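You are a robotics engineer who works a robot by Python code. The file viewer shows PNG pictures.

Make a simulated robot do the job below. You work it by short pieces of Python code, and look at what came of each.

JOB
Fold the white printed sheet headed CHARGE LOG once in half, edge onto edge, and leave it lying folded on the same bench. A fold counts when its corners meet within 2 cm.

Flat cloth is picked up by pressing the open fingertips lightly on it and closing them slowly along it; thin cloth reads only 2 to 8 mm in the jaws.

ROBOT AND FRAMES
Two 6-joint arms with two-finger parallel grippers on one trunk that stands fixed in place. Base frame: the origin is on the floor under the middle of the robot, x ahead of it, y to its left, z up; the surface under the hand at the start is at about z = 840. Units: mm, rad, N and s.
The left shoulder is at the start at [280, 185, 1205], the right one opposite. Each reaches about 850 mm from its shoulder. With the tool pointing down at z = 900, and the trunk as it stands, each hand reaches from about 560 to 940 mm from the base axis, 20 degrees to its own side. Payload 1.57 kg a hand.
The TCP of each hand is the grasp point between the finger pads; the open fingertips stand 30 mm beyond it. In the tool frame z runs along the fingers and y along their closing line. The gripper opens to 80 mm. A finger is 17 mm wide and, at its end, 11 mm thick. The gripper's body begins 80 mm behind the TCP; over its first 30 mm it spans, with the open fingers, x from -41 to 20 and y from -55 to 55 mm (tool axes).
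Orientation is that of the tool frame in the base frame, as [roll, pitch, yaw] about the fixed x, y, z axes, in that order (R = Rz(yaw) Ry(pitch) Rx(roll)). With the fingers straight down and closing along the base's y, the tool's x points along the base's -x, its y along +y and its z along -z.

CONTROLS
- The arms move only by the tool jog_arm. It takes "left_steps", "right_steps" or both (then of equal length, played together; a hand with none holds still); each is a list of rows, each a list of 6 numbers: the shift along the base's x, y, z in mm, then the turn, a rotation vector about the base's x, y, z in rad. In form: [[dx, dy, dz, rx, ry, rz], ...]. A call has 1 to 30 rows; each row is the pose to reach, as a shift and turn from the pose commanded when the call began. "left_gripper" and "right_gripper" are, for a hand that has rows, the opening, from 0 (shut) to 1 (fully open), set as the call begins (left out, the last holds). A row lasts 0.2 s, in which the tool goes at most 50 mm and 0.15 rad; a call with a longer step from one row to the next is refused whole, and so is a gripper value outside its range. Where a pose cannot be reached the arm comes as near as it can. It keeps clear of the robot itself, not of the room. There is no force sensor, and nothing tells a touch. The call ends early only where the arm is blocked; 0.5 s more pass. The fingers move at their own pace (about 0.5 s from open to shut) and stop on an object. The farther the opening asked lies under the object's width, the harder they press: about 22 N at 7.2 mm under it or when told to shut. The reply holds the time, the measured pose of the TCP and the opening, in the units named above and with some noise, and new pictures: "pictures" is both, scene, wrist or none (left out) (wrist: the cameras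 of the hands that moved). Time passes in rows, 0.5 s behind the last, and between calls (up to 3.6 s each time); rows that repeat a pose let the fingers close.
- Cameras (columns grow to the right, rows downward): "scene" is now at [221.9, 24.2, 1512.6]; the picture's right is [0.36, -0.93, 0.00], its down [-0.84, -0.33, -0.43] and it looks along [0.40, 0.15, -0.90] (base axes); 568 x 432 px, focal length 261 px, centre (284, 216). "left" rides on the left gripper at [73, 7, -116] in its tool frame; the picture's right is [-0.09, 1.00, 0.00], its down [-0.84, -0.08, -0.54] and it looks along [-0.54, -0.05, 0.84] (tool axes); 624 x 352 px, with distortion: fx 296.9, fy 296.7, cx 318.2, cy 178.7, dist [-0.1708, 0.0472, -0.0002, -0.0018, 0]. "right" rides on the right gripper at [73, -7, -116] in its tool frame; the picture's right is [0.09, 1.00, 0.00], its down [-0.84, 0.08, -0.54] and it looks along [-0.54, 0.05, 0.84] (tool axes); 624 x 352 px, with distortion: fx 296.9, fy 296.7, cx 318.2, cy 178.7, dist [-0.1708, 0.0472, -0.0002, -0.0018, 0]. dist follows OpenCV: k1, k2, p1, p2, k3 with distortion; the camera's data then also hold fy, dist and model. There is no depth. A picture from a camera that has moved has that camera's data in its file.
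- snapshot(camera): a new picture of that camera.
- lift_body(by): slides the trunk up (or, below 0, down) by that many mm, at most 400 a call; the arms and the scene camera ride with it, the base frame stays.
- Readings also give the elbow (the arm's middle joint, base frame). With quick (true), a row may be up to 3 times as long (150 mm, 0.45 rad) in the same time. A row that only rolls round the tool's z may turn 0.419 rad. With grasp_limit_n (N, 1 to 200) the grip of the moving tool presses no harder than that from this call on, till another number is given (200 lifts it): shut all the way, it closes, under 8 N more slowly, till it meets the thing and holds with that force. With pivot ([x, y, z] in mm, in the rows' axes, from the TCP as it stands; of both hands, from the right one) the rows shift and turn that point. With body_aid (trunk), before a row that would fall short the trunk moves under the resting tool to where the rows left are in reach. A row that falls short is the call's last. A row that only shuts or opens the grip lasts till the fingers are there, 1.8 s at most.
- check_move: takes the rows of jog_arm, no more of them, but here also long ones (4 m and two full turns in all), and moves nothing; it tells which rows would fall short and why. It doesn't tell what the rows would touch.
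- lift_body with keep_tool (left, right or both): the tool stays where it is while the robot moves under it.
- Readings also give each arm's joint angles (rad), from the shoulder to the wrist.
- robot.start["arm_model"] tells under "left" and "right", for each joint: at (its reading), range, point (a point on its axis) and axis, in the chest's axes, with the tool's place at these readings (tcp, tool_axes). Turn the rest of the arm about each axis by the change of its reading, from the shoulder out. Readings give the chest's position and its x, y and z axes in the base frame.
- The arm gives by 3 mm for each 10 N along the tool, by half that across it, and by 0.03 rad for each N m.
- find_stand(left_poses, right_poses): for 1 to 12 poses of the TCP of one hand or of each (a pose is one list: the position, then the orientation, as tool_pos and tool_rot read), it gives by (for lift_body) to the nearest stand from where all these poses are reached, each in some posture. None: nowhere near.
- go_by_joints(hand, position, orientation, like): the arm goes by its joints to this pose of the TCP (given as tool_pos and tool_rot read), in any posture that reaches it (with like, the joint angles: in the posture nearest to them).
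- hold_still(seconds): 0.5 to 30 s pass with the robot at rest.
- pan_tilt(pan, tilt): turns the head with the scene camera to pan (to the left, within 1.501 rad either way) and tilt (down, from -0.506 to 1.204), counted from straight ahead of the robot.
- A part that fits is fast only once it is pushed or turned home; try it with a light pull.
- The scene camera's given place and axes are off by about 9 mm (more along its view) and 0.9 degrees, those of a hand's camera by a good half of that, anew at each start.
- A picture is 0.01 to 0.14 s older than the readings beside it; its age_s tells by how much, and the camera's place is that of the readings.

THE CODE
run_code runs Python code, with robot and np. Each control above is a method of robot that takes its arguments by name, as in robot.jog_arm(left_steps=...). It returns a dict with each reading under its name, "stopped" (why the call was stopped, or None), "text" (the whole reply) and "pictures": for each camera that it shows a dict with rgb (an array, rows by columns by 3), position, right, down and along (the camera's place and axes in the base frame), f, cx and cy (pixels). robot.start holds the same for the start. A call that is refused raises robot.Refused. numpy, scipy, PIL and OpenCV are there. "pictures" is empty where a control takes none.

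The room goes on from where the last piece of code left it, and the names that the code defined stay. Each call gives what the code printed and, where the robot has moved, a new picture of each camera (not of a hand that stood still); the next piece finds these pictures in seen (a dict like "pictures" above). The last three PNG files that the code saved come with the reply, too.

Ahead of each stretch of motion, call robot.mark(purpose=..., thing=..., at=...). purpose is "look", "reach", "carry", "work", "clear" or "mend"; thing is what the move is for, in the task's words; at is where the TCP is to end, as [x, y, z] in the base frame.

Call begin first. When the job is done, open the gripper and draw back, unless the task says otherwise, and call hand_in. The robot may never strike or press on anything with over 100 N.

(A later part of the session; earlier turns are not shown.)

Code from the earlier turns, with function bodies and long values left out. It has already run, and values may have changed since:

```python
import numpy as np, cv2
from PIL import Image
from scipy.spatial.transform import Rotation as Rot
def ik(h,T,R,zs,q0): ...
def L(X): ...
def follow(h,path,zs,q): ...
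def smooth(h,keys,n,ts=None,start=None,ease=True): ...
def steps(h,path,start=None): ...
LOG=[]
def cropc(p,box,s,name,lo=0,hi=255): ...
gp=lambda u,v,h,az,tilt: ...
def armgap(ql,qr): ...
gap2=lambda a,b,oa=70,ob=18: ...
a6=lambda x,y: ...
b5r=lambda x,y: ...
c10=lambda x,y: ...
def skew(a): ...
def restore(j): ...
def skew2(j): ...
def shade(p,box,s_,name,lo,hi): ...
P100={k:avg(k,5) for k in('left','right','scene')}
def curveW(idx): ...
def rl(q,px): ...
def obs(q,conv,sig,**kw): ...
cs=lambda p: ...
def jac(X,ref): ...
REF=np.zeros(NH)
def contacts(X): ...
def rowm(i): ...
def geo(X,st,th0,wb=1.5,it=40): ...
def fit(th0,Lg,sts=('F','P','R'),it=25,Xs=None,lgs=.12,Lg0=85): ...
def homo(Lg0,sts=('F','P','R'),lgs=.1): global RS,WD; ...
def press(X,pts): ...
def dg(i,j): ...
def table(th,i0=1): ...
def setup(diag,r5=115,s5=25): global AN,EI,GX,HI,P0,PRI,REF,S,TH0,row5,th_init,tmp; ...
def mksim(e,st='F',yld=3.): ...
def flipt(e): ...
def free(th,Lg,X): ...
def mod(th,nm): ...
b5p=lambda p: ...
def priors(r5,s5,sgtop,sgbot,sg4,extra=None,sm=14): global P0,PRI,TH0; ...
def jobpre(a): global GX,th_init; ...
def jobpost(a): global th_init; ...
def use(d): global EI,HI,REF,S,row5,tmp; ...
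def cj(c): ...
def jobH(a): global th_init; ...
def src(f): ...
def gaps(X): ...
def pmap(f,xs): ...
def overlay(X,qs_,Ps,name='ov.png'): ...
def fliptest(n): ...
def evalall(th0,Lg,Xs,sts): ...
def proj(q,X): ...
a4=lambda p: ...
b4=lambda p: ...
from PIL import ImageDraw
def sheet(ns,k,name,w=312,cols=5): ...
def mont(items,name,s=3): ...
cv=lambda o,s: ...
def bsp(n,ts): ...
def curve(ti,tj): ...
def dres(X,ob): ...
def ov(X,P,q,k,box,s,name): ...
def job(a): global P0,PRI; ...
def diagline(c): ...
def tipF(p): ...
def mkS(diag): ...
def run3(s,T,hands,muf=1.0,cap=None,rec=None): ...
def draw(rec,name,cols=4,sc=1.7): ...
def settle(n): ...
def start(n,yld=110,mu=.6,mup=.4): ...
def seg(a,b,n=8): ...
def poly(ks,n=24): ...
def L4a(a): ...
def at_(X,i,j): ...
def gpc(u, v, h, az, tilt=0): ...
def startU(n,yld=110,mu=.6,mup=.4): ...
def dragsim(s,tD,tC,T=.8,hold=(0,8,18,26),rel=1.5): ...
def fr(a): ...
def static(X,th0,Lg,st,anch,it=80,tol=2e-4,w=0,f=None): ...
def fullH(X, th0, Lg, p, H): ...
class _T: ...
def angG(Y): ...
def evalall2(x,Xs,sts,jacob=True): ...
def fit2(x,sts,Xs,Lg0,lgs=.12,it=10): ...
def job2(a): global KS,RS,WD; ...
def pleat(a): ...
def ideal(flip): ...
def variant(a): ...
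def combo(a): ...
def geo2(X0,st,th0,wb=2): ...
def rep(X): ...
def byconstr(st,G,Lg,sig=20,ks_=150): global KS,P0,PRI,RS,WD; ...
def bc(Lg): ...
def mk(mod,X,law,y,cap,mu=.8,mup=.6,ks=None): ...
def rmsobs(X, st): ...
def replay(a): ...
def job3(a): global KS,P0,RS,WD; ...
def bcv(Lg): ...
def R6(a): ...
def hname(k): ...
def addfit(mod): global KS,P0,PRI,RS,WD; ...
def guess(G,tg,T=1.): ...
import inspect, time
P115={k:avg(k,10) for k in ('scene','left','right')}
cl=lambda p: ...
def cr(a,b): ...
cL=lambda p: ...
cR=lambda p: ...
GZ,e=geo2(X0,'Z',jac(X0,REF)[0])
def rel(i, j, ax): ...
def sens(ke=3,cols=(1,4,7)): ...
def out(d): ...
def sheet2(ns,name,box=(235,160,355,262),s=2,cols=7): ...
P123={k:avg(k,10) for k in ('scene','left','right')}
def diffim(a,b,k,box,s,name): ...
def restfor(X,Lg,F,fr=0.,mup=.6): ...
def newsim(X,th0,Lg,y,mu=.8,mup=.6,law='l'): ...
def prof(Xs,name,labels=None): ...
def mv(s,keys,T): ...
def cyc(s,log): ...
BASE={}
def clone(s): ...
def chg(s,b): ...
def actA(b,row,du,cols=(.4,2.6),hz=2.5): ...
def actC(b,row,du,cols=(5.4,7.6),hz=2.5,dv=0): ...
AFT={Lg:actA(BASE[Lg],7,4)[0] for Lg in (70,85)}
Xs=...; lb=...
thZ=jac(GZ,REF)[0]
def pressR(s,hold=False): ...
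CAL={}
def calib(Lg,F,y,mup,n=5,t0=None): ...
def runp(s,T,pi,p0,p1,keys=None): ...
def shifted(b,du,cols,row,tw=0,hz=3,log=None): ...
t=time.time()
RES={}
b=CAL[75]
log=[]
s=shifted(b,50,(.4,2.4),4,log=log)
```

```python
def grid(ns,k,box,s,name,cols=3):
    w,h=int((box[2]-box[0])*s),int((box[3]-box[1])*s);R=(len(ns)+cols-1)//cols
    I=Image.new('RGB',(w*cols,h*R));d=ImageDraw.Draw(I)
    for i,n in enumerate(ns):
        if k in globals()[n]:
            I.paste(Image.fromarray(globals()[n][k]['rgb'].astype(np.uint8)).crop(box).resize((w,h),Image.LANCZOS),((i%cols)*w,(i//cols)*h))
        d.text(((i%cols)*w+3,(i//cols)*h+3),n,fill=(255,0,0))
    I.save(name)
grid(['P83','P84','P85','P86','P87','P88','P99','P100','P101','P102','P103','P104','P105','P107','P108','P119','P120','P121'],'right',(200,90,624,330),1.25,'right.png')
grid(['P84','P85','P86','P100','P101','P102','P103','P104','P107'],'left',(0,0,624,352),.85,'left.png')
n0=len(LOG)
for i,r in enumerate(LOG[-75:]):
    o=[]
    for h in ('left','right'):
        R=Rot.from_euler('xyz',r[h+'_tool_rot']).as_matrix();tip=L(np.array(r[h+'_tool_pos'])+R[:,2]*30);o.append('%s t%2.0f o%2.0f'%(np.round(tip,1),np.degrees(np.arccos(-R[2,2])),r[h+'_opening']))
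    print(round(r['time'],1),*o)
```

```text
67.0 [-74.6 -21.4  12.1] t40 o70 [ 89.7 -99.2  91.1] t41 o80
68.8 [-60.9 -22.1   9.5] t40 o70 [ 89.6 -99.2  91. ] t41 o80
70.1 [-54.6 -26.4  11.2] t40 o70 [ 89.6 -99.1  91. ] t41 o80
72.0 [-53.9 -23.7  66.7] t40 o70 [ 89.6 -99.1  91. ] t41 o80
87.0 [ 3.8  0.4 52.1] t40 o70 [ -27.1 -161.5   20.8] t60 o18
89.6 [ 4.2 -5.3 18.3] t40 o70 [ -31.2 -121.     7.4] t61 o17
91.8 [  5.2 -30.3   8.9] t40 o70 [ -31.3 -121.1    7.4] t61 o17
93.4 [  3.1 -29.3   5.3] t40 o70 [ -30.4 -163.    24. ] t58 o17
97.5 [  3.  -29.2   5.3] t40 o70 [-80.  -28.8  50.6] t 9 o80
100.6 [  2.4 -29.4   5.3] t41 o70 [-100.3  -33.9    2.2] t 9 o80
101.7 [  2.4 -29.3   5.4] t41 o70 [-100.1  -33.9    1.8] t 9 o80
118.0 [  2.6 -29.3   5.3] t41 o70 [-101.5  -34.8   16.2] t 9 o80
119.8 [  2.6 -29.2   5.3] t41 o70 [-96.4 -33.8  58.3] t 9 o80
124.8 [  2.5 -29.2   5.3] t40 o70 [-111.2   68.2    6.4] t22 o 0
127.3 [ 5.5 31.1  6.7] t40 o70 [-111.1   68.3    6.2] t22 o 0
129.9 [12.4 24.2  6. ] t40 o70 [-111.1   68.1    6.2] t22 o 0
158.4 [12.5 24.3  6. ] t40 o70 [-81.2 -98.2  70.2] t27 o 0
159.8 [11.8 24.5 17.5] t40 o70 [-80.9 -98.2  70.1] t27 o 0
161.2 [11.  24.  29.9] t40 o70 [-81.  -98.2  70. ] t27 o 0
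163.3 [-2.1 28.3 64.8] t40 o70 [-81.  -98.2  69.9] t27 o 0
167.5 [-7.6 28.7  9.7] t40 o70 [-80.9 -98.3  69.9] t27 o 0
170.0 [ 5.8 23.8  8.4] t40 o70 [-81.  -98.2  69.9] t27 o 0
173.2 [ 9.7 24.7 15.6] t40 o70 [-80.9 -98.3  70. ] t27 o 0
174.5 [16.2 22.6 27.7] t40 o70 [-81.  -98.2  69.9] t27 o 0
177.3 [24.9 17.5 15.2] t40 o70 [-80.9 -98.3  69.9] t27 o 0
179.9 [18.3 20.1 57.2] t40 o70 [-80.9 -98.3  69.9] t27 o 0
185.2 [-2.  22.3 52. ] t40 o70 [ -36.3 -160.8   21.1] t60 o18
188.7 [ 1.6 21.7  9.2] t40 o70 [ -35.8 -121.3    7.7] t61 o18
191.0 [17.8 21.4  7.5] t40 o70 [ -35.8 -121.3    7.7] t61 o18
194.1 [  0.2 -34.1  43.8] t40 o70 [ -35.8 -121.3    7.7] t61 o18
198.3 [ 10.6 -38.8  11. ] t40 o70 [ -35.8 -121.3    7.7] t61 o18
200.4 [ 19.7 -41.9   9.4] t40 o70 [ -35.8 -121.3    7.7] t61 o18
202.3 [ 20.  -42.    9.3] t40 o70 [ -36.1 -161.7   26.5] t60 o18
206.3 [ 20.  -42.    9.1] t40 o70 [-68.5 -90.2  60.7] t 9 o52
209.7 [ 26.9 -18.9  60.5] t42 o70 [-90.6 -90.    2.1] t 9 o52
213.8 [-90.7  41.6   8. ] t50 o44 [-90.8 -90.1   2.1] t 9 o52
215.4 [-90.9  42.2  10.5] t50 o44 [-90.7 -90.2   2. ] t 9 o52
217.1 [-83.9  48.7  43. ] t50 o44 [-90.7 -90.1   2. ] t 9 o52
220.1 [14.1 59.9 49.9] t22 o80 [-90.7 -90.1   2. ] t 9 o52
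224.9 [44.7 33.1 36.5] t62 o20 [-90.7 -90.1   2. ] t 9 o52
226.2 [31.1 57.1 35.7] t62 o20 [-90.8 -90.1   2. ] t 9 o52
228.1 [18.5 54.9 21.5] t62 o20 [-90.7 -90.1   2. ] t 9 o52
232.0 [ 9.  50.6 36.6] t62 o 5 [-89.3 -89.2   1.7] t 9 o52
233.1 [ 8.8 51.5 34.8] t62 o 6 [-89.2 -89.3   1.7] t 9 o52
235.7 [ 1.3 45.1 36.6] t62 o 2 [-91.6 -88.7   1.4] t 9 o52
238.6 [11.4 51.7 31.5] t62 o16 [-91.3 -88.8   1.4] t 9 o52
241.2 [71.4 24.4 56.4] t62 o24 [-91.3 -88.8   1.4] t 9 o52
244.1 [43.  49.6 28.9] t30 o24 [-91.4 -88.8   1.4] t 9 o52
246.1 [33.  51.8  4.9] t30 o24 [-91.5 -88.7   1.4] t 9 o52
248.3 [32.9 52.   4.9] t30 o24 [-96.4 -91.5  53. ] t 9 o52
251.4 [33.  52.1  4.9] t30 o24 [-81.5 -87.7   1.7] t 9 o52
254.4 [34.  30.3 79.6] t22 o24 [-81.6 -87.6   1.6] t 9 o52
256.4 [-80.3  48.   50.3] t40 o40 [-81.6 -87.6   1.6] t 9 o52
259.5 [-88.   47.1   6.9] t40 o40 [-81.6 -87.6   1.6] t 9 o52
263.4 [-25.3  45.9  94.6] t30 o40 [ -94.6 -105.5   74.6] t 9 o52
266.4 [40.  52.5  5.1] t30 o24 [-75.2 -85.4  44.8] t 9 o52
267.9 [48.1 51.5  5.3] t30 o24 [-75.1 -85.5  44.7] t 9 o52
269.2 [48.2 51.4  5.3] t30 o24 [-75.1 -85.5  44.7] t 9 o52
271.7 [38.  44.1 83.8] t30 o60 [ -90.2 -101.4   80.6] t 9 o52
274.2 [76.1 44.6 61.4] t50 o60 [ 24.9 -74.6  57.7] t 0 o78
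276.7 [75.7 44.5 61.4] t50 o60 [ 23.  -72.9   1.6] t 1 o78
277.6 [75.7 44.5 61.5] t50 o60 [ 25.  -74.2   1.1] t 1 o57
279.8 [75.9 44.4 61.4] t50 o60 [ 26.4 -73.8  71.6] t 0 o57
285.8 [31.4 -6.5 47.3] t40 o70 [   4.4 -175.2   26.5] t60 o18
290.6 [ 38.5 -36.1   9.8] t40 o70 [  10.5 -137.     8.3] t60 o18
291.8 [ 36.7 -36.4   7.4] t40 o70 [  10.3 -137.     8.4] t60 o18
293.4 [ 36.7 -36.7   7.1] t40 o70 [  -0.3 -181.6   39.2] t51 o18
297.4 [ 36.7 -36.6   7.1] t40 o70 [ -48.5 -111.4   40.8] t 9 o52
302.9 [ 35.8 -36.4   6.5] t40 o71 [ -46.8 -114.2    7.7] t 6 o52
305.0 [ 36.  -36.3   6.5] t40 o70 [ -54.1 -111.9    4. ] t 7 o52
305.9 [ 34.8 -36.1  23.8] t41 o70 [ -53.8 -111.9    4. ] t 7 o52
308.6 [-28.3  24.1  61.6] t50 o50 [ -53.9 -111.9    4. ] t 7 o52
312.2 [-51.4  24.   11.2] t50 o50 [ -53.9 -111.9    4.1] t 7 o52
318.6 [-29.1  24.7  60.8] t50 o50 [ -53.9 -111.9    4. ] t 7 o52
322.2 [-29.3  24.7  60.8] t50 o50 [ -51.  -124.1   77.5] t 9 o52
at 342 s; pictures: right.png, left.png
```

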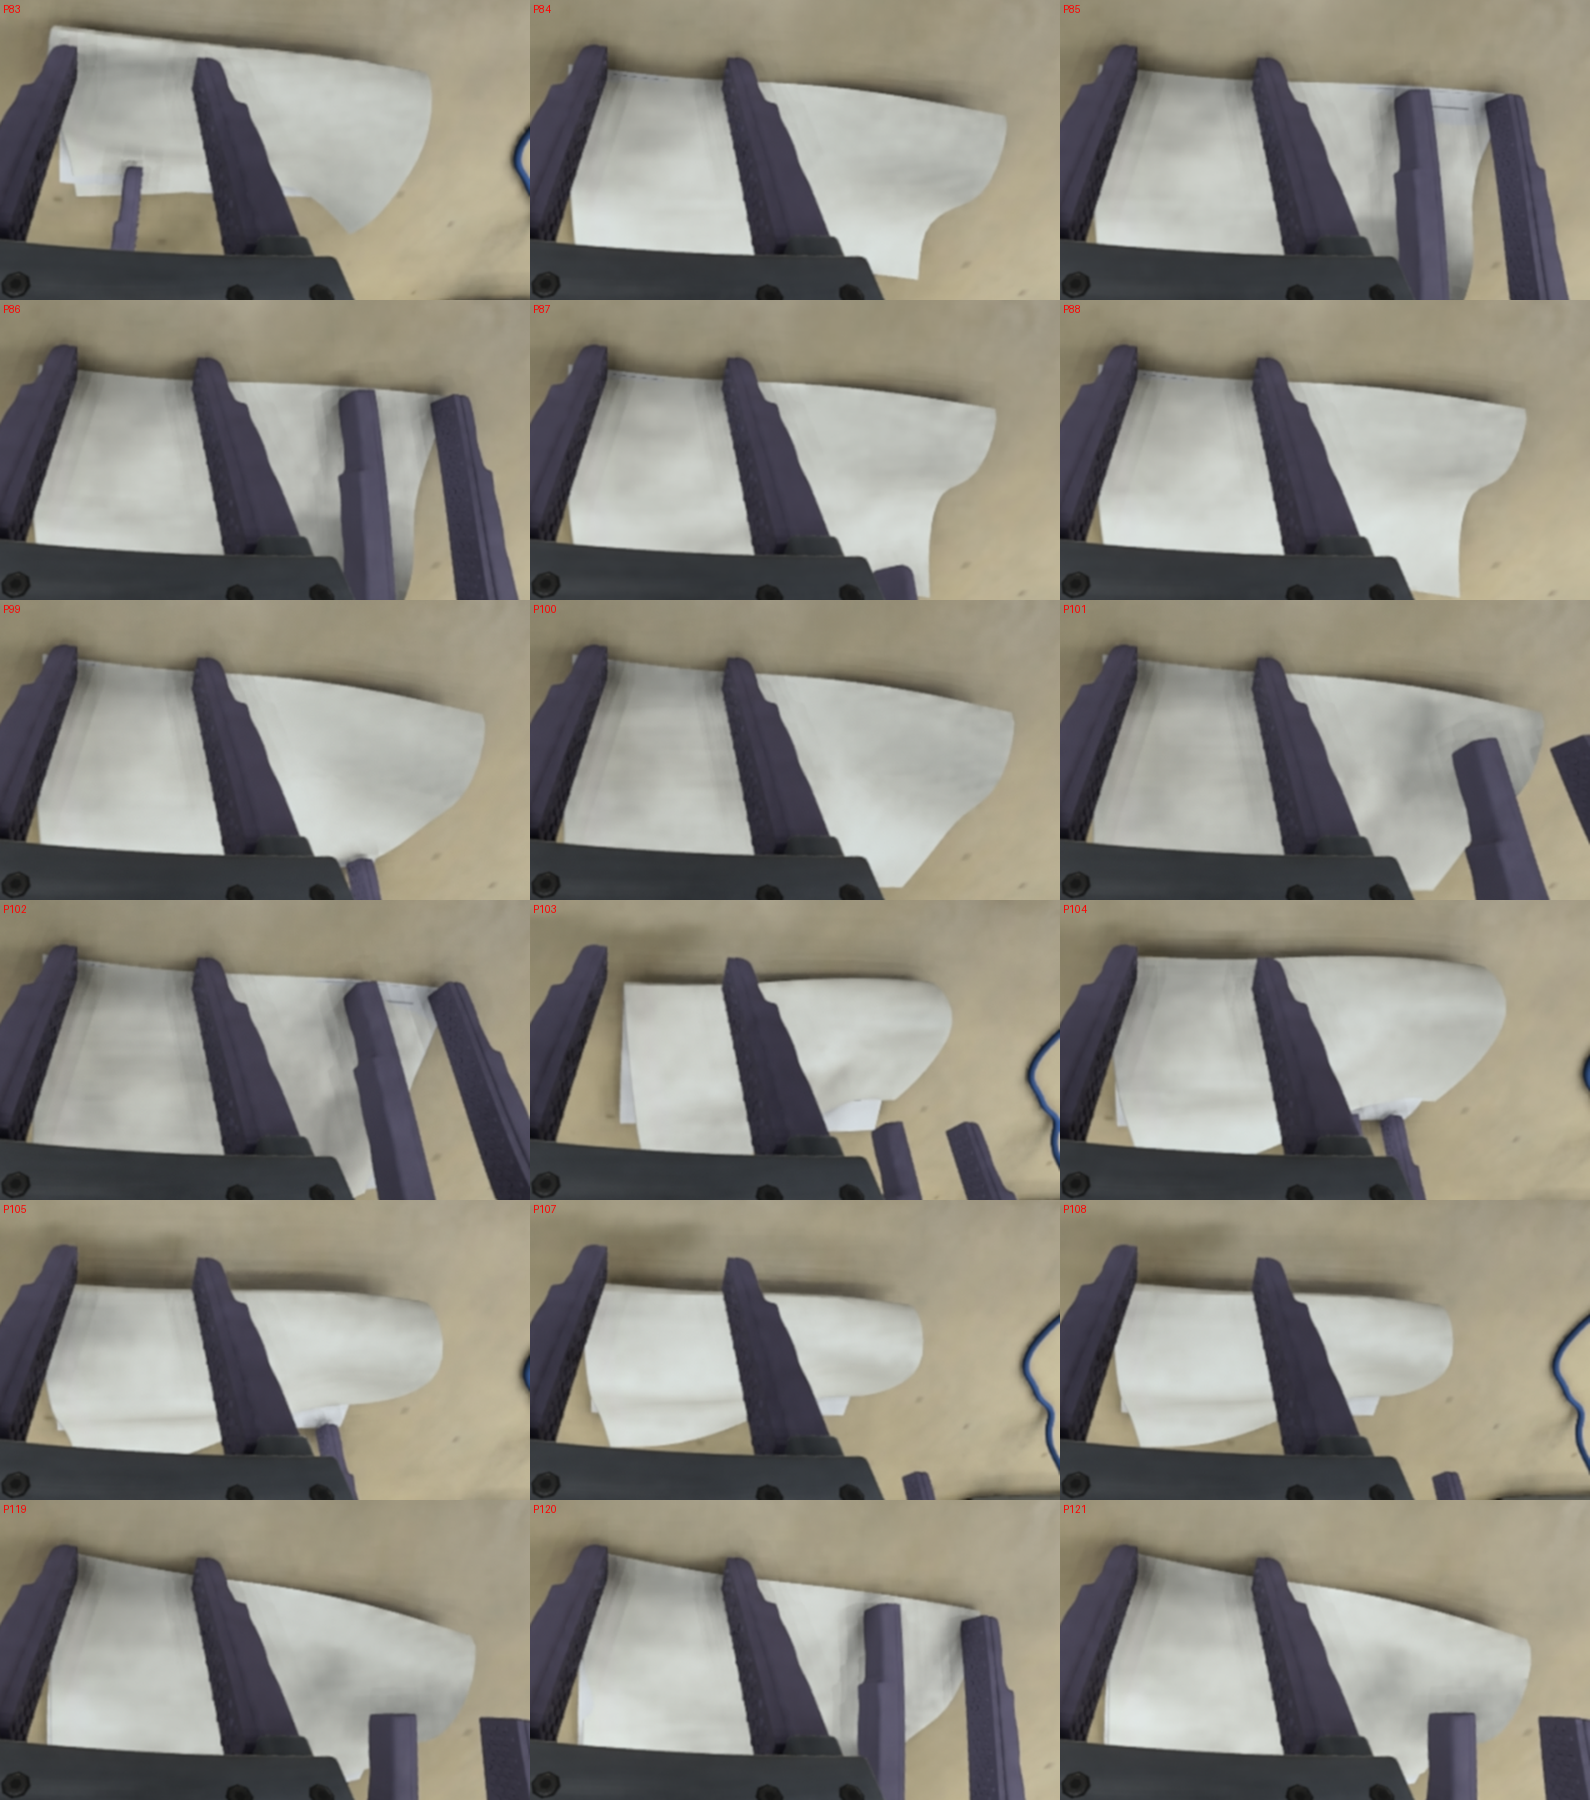

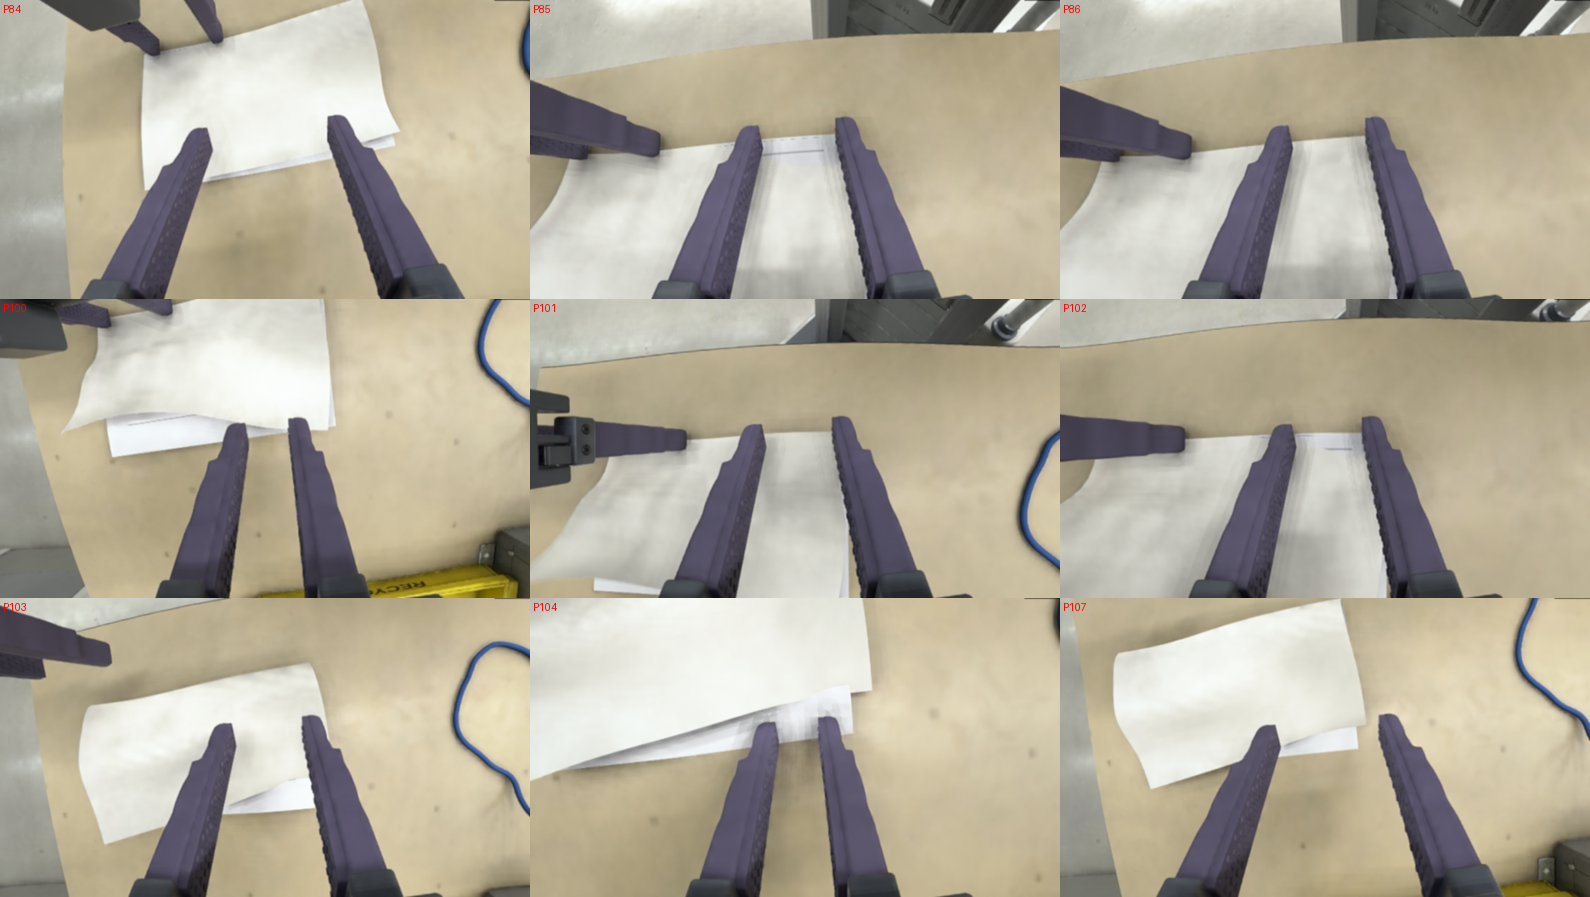

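```python
def nose(s,cols,off=13):
    p=np.array([at_(s.X,5+off/27.94,j) for j in cols]);ub=np.array([at_(s.X,0,j)[0] for j in cols])-139.7+off
    return p,ub
def kn(p,ub,hz):
    top=p[:,2].max()+12;k=lambda a,h:np.array([[p[i,0]+(ub[i]-p[i,0])*a,p[i,1],h] for i in range(len(p))])
    return [k(0,top),k(.55,(top+10)/2),k(1,hz+7),k(1,hz+7)],[k(1,hz+7),k(1,20),k(.95,32),k(.9,48),k(.9,62)]
def withhold(keys,H): return [np.vstack([k,H]) for k in keys] if H is not None else keys
def dn(s,cols,hz,H=None,off=13):
    a,b_=kn(*nose(s,cols,off),hz);mv(s,withhold(a,H),.5);return a[-1],b_
def iron(s,row,du,cols,H,hz=2,dv=0):
    p=np.array([at_(s.X,row,j) for j in cols]);p[:,0]=p[:,0].mean();top=p[:,2].max()+9
    k=lambda a,h:np.array([[x[0]+du*a,x[1]+dv*a,h] for x in p])
    mv(s,withhold([k(0,top),k(.5,(top+hz+7)/2),k(1,hz+7),k(1,hz+7)],H),.5);s.Xi=s.X.copy()
    mv(s,withhold([k(1,hz+7),k(.5,(top+hz+7)/2),k(0,top+15)],H),.4)
def rel_(s,up): mv(s,up,.8);s.run(.25)
t=time.time();b=CAL[75];Xs=[]
for name,hz,ir in (('firm',1.2,None),('firm+A0',1.2,(7,0,(.4,2.6))),('firm+A12',1.2,(7,12,(.4,2.6))),('firm+A12w',1.2,(7,12,(.4,3.2))),('firm+A25',1.2,(7,25,(.4,2.6)))):
    s=clone(b);H,up=dn(s,(5.4,7.6),hz);H2,up2=dn(s,(.4,2.7),hz,H);Xb=s.X.copy();mv(s,withhold(up2,H),.4)
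    if ir: iron(s,*ir,H);Xs.append(s.Xi)
    else: Xs.append(Xb)
    rel_(s,up);print(name,gaps(s.X),round(time.time()-t));print(chg(s,b));RES[name]=s
prof(Xs,'m.png')
```

```text
firm D-A [-21.  18.  -0.] 28  C-B [12. 18. -1.] 22 hmax 45 12
r4    0    0    0    0    0   -4    0   -3 |d   0   0   0   0   0   0   0   0 |c   0   0   0   0   0   0   0
firm+A0 D-A [-12.  17.   0.] 21  C-B [14. 16. -1.] 22 hmax 38 31
r4    0    0    0    0   -3   -5    0   -3 |d   0   0   0   0   0   0   0   0 |c   0   0   0   0   0   0   0
r7  -47  -38  -20    0    0    0    0    0 |d   0   0   0   0   0   0   0   0 |c   0   0   0   0   0   0   0
firm+A12 D-A [-16.  18.  -0.] 24  C-B [13. 17. -1.] 21 hmax 41 51
r4    0    0    0    0    0   -4    0   -3 |d   0   0   0   0   0   0   0   0 |c   0   0   0   0   0   0   0
r7  -32  -22    0    0    0    0    0    0 |d   0   0   0   0   0   0   0   0 |c   0   0   0   0   0   0   0
firm+A12w D-A [-16.  18.   0.] 24  C-B [13. 17. -1.] 22 hmax 41 70
r4    0    0    0    0    0   -4    0   -3 |d   0   0   0   0   0   0   0   0 |c   0   0   0   0   0   0   0
r7  -31  -20   -3    0    0    0    0    0 |d   0   0   0   0   0   0   0   0 |c   0   0   0   0   0   0   0
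firm+A25 D-A [-19.  19.   0.] 27  C-B [13. 18. -1.] 22 hmax 43 91
r4    0    0    0    0    0   -6   -1   -3 |d   0   0   0   0   0   0   0   0 |c   0   0   0   0   0   0   0
r7  -11  -16    0    0    0    0    0    0 |d   0   0   0   0   0   0   0   0 |c   0   0   0   0   0   0   0
at 342 s; pictures: m.png
```

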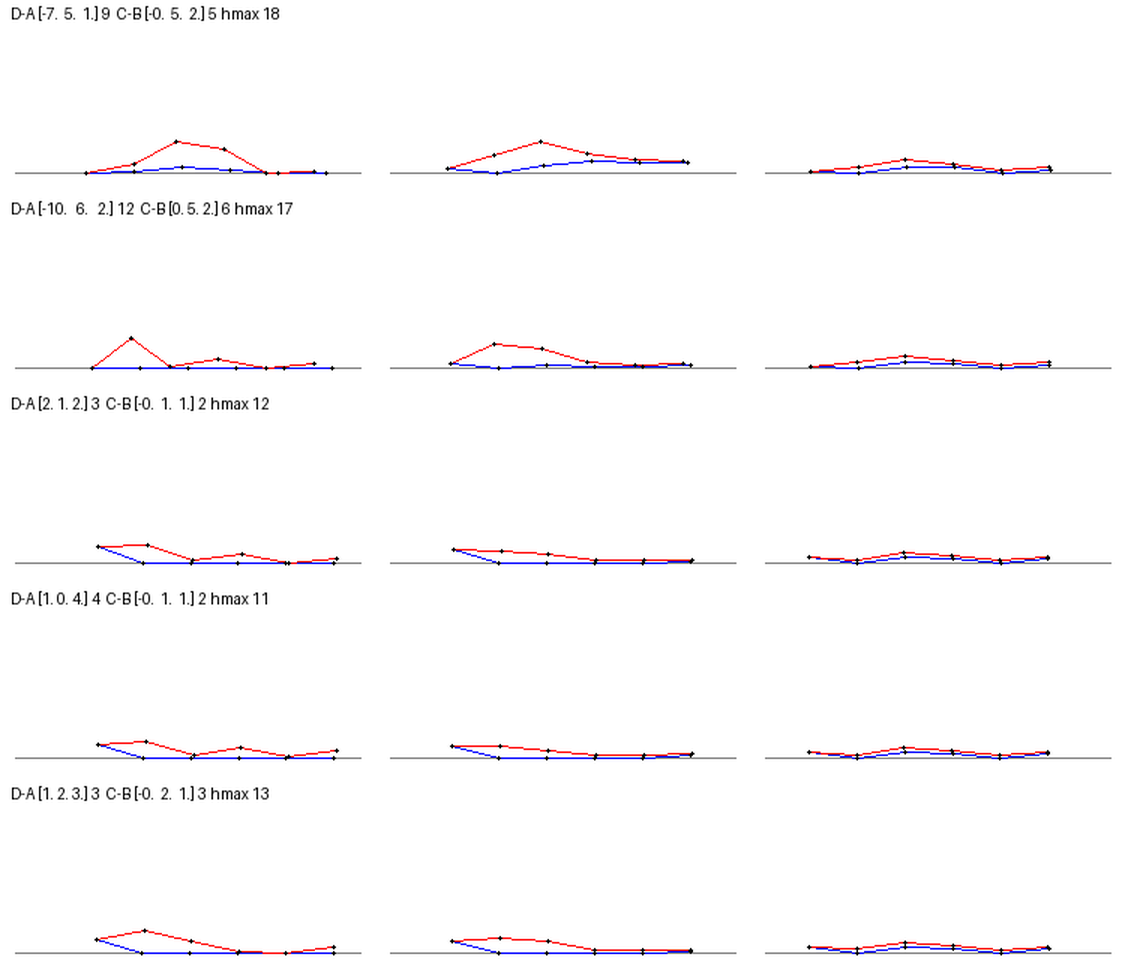

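```python
def ridx(i):
    r=np.array(rowm(i));return np.nonzero(r)[0] if r.dtype==bool else r
def mod(b,*ch):
    s=clone(b)
    for i,sl,val,mode in ch:
        ix=ridx(i)[sl];s.th0[ix]=np.radians(val)+(s.th0[ix] if mode=='+' else 0)
    return s
Ls,Rs,As=slice(0,3),slice(5,8),slice(0,8)
A7=(7,Ls,-33,'+')
t=time.time();b=CAL[75]
for name,ch in (('A',[A7]),('A+r6R',[A7,(6,Rs,72,'=')]),('A+r6all',[A7,(6,As,72,'=')]),('A+r8R',[A7,(8,Rs,40,'+')]),('A+r7R',[A7,(7,Rs,72,'=')]),('A+r4all',[A7,(4,As,72,'=')]),('A+r5',[A7,(5,As,15,'+')]),('r7all20+r6all',[(7,As,20,'='),(6,As,72,'=')]),('r7all20',[(7,As,20,'=')]),('A+r4R-30',[A7,(4,Rs,-30,'+')])):
    s=mod(b,*ch);s.run(.2);pressR(s);print(name,gaps(s.X),round(time.time()-t))
```

```text
A D-A [-12.  16.  -0.] 20  C-B [14. 17. -1.] 22 hmax 38 8
A+r6R D-A [-13.   9.  -0.] 16  C-B [ 1. 10. -1.] 10 hmax 40 17
A+r6all D-A [-18.   9.   0.] 20  C-B [-4.  9.  2.] 10 hmax 40 27
A+r8R D-A [-13.  14.   0.] 19  C-B [10. 15. -3.] 18 hmax 40 35
A+r7R D-A [-13.  13.  -0.] 18  C-B [ 7. 14. -1.] 15 hmax 41 42
A+r4all D-A [-11.  14.  -0.] 18  C-B [11. 15. -1.] 19 hmax 39 51
A+r5 D-A [-10.  12.  -0.] 16  C-B [10. 12. -1.] 16 hmax 34 62
r7all20+r6all D-A [-10.  11.   0.] 14  C-B [ 5. 11.  0.] 12 hmax 38 74
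r7all20 D-A [-3. 17. -0.] 17  C-B [22. 17.  0.] 28 hmax 37 86
A+r4R-30 D-A [-14.  13.  -0.] 19  C-B [ 6. 14. -1.] 15 hmax 40 98
at 342 s; pictures: none, as the robot has not moved
```

```python
def stroke(b,row,cols,back,hz=3,log=None,mid=((.35,.92),(.7,.6))):
    s=clone(b);pi=[0,1];p0=s.X[pi].copy();p1=p0.copy();p1[:,2]=0
    p=np.array([at_(s.X,row,j) for j in cols]);p[:,0]=p[:,0].mean();hc=p[:,2].mean()
    k=lambda du,h:np.array([[x[0]+du,x[1]+du*.12,h+7] for x in p])
    runp(s,.25,pi,p0,p1,[k(3,hc+8),k(2,hc-7)])
    ks=[k(2,hc-7)]+[k(-back*a,(hc-7)*h) for a,h in mid]+[k(-back,hz),k(-back,hz)]
    for a,b_ in zip(ks,ks[1:]):
        runp(s,.25,pi,p1,p1,[a,b_])
        if log is not None: log.append(s.X.copy())
    runp(s,.6,pi,p1,p1,[k(-back,hz),k(-back*.85,14),k(-back*.6,30),k(-back*.4,48),k(-back*.4,70)]);s.run(.3)
    if log is not None: log.append(s.X.copy())
    return s
t=time.time()
for Lg,row,back in ((75,7.1,72),(95,7.1,72),(75,7.4,72),(75,6.8,66)):
    log=[];s=stroke(CAL[Lg],row,(5.6,7.6),back,log=log);print(Lg,row,back,gaps(s.X),round(time.time()-t));print(chg(s,CAL[Lg]));RES[Lg,row]=s
    prof(log,'m%d_%d.png'%(Lg,row*10))
```

```text
75 7.1 72 D-A [-32.  15.   0.] 36  C-B [-7. 14.  3.] 16 hmax 49 10
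r4    0    0    0   -1   -8   -7   -3  -10 |d   0   0   0   0   0   0   0   0 |c   0   0   0   0   0   0   0
r5    0    0    0    0    0  -11  -19  -14 |d   0   0   0   0   0   0   0   0 |c   0   0   0   0   0   0   0
r6    0    0    0    0   26   60   77   70 |d   0   0   0   0   0   0   0   0 |c   0   0   0   0   0   0   0
95 7.1 72 D-A [-25.  10.   0.] 28  C-B [-9.  9.  2.] 13 hmax 48 23
r4    0    0    0    0    0   -2   -5  -13 |d   0   0   0   0   0   0   0   0 |c   0   0   0   0   0   0   0
r5    0    0    0    0    0  -11  -23  -20 |d   0   0   0   0   0   0   0   0 |c   0   0   0   0   0   0   0
r6    0    0    0    2   37   73   89   82 |d   0   0   0   0   0   0   0   0 |c   0   0   0   0   0   0   0
75 7.4 72 D-A [-31.  16.  -0.] 35  C-B [-3. 15.  3.] 16 hmax 48 33
r4    0    0    0    0   -8   -7   -3  -10 |d   0   0   0   0   0   0   0   0 |c   0   0   0   0   0   0   0
r5    0    0    0    0    0   -5  -15  -14 |d   0   0   0   0   0   0   0   0 |c   0   0   0   0   0   0   0
r6    0    0    0    0   20   53   72   64 |d   0   0   0   0   0   0   0   0 |c   0   0   0   0   0   0   0
75 6.8 66 D-A [-29.  16.  -0.] 33  C-B [-2. 15.  3.] 16 hmax 46 44
r4    0    0    0    0   -8   -7   -3  -10 |d   0   0   0   0   0   0   0   0 |c   0   0   0   0   0   0   0
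r5    0    0    0    0    0   -6  -21  -13 |d   0   0   0   0   0   0   0   0 |c   0   0   0   0   0   0   0
r6    0    0    0    2   37   79   75   76 |d   0   0   0   0   0   0   0   0 |c   0   0   0   0   0   0   0
r7    0    0    0    0    0  -24  -35  -29 |d   0   0   0   0   0   0   0   0 |c   0   0   0   0   0   0   0
at 342 s; pictures: m95_71.png, m75_74.png, m75_68.png
```

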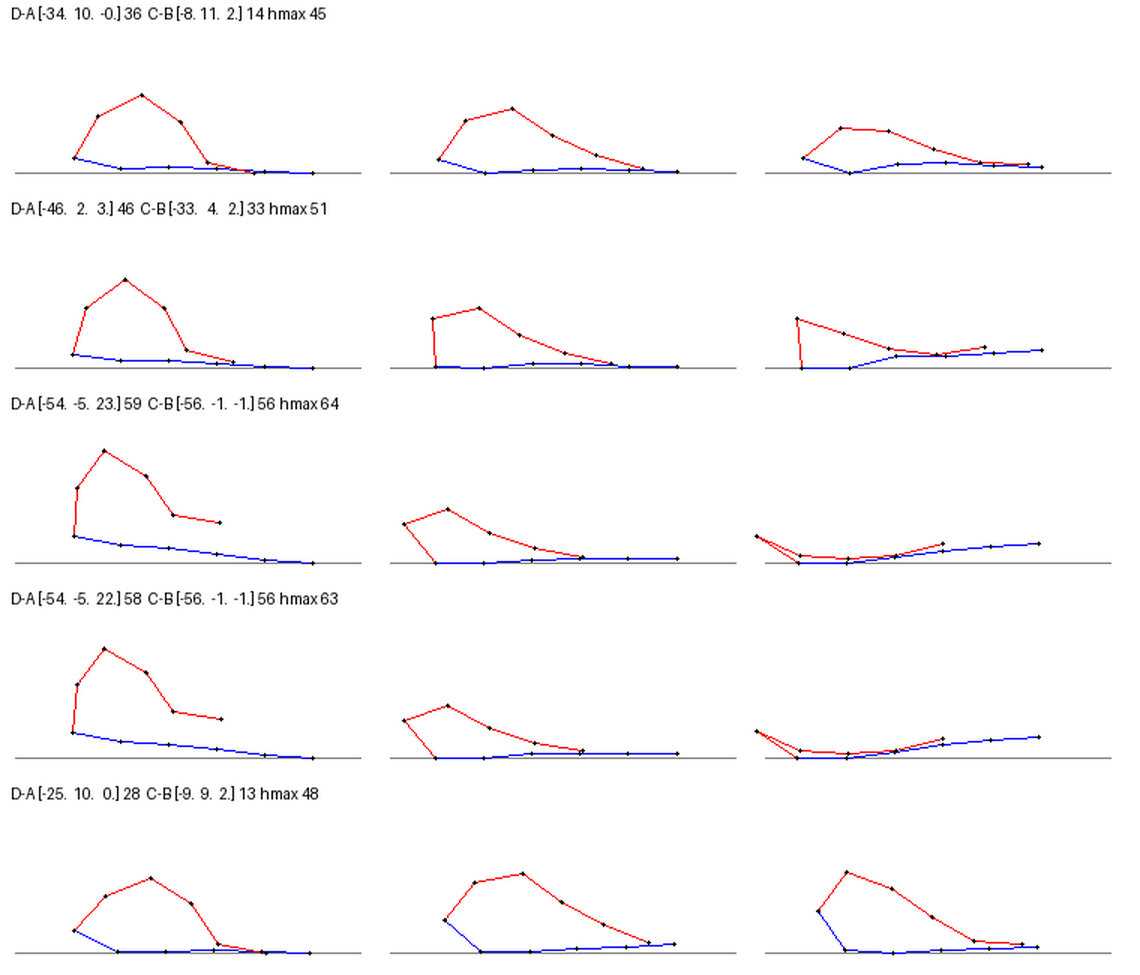

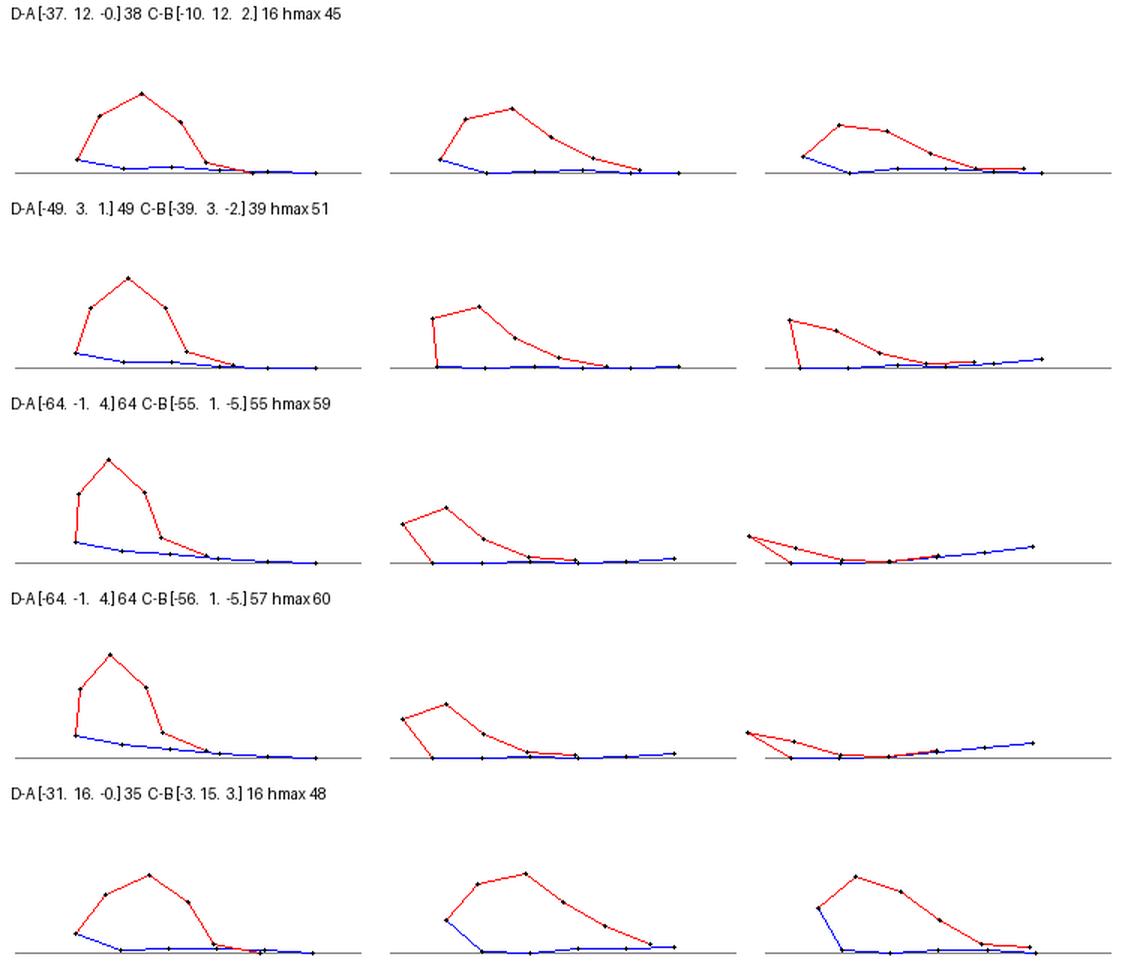

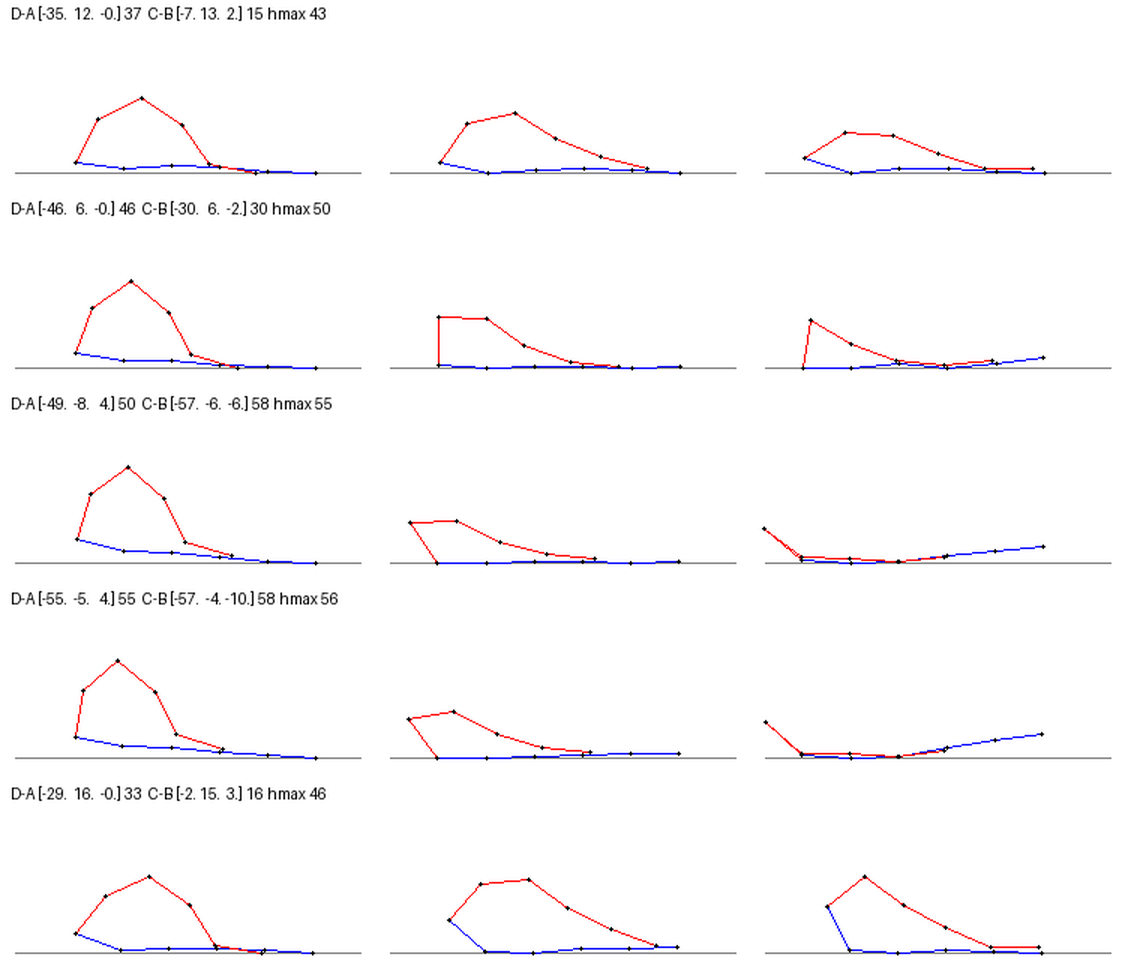

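```python
t=time.time()
for key in ((75,7.1),(95,7.1)):
    b=RES[key]
    s=actA(b,7,6)[0];print(key,'A',gaps(s.X));print(chg(s,b))
    s2=clone(s);pressR(s2);print(key,'A+press',gaps(s2.Xp),'|',gaps(s2.X),round(time.time()-t));print(chg(s2,s))
    s=clone(b);H,up=dn(s,(5.4,7.6),2.5);iron(s,7,2,(.4,2.6),H);rel_(s,up);print(key,'press+A',gaps(s.X),round(time.time()-t));print(chg(s,b))
```

```text
(75, 7.1) A D-A [-15.  13.  -0.] 20  C-B [ 1. 12.  2.] 12 hmax 47
r7  -45  -39  -22   -1    0    0    0    0 |d   0   0   0   0   0   0   0   0 |c   0   0   0   0   0   0   0
(75, 7.1) A+press D-A [-16.   7.  -0.] 17  C-B [-1.  6.  2.] 6 hmax 32 | D-A [-15.   8.   0.] 17  C-B [-5.  8.  2.] 10 hmax 46 13
r6    0    0    0    0    0   -4  -19   -9 |d   0   0   0   0   0   0   0   0 |c   0   0   0   0   0   0   0
(75, 7.1) press+A D-A [-16.   9.  -0.] 19  C-B [-5.  9.  2.] 10 hmax 46 27
r6    0    0    0    0    0   -8  -14   -3 |d   0   0   0   0   0   0   0   0 |c   0   0   0   0   0   0   0
r7  -43  -33  -16    0    0    0    0    0 |d   0   0   0   0   0   0   0   0 |c   0   0   0   0   0   0   0
(95, 7.1) A D-A [-17.   8.  -0.] 19  C-B [-7.  8.  2.] 11 hmax 48
r7  -32  -31  -17    0    0    0    0    0 |d   0   0   0   0   0   0   0   0 |c   0   0   0   0   0   0   0
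(95, 7.1) A+press D-A [-14.   5.   0.] 15  C-B [-2.  5.  4.] 7 hmax 34 | D-A [-15.   8.   0.] 17  C-B [-6.  8.  2.] 10 hmax 48 49
r5    0    0    0    0    0    0    1    0 |d   0   0   0   0   0   0   0   0 |c   0   0   0   0   0   0   0
r6    0    0    0    0    0  -13  -18   -6 |d   0   0   0   0   0   0   0   0 |c   0   0   0   0   0   0   0
(95, 7.1) press+A D-A [-17.   9.  -0.] 19  C-B [-4.  9.  2.] 10 hmax 45 68
r4    0    0    0    0    0   -1    0    0 |d   0   0   0   0   0   0   0   0 |c   0   0   0   0   0   0   0
r5    0    0    0    0    0    2    7    9 |d   0   0   0   0   0   0   0   0 |c   0   0   0   0   0   0   0
r6    0    0    0    0    0  -21  -28  -18 |d   0   0   0   0   0   0   0   0 |c   0   0   0   0   0   0   0
r7  -32  -22  -10    0    0    0    0    0 |d   0   0   0   0   0   0   0   0 |c   0   0   0   0   0   0   0
at 342 s; pictures: none, as the robot has not moved
```

```python
qR=np.array(LOG[-1]['right_joint angles']);qL=np.array(LOG[-1]['left_joint angles'])
kL=[gp(10,30,64,2,50),gp(60,40,52,4,50),gp(80,42,34,5,50)];kR=[gp(-10,-115,70,4,9),gp(26,-109,54,5,9)]
pL=smooth('left',kL,10);pR=smooth('right',kR,10)
print(steps('left',pL),steps('right',pR))
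fl=follow('left',pL,1274.5,qL);fr_=follow('right',pR,1274.5,qR)
for a,b_,(q1,e1),(q2,e2) in zip(pL,pR,fl,fr_): print(round(gap2(a,b_,50,52)),round(armgap(q1,q2)),np.round(q1,2),np.round(q2,2),round(e1,1),round(e2,1))
pin=gp(76,42,6.5,5,50);q1,_=ik('left',*pin,1274.5,fl[-1][0]);q2=fr_[-1][0]
for p in (gp(26,-109,34,5,9),gp(0,-112,31,3,9),gp(-25,-115,20,1,9),gp(-47,-117,3,0,9)):
    q2,e=ik('right',*p,1274.5,q2);print(round(gap2(pin,p,14,44)),round(armgap(q1,q2)),e)
print(np.round(L(pin[0]+pin[1]@np.array([-41,0,-110]))),np.round(L(pin[0]+pin[1]@np.array([-41,0,-190]))))
```

```text
(np.float64(14.244637178639843), 0.009438399549841414) (np.float64(9.533709701075558), 0.007767281327314666)
65 220 [0.27 1.22 0.   1.82 0.47 0.96 0.06] [-0.6   0.96  0.    1.85 -0.06  0.49 -0.13] 0.0 0.0
65 222 [0.29 1.23 0.   1.79 0.45 0.99 0.07] [-0.61  0.97  0.    1.82 -0.06  0.5  -0.13] 0.0 0.0
65 225 [0.31 1.23 0.   1.75 0.43 1.02 0.09] [-0.62  0.99  0.    1.79 -0.06  0.52 -0.13] 0.0 0.0
66 228 [0.33 1.24 0.   1.71 0.41 1.05 0.1 ] [-0.63  1.    0.    1.75 -0.06  0.54 -0.14] 0.0 0.0
68 233 [0.35 1.26 0.   1.66 0.39 1.08 0.11] [-0.64  1.02  0.    1.71 -0.05  0.56 -0.14] 0.0 0.0
71 237 [0.37 1.28 0.   1.6  0.37 1.11 0.12] [-0.64  1.04  0.    1.67 -0.05  0.58 -0.14] 0.0 0.0
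72 241 [0.39 1.31 0.   1.55 0.36 1.14 0.13] [-0.65  1.07  0.    1.63 -0.05  0.61 -0.14] 0.0 0.0
73 242 [0.41 1.33 0.   1.5  0.35 1.16 0.14] [-0.65  1.09  0.    1.58 -0.05  0.63 -0.14] 0.0 0.0
74 242 [0.41 1.36 0.   1.45 0.35 1.18 0.14] [-0.66  1.11  0.    1.55 -0.05  0.64 -0.14] 0.0 0.0
74 242 [0.42 1.38 0.   1.41 0.34 1.19 0.15] [-0.66  1.12  0.    1.52 -0.05  0.65 -0.14] 0.0 0.0
73 240 7.097174996989902e-13
90 249 1.7271146717300908e-13
107 258 1.6314079148167775e-13
123 265 1.8727720318088203e-13
[203.  53.  65.] [264.  58. 117.]
at 342 s; pictures: none, as the robot has not moved
```

```python
cropc(P123['scene'],(200,100,300,200),9,'scene.png')
Image.fromarray(P100['left']['rgb'].astype(np.uint8)).resize((1248,704),Image.LANCZOS).save('left.png')
Image.fromarray(P115['right']['rgb'].astype(np.uint8)).resize((1248,704),Image.LANCZOS).save('right.png')
```

```text
at 342 s; pictures: scene.png, left.png, right.png
```

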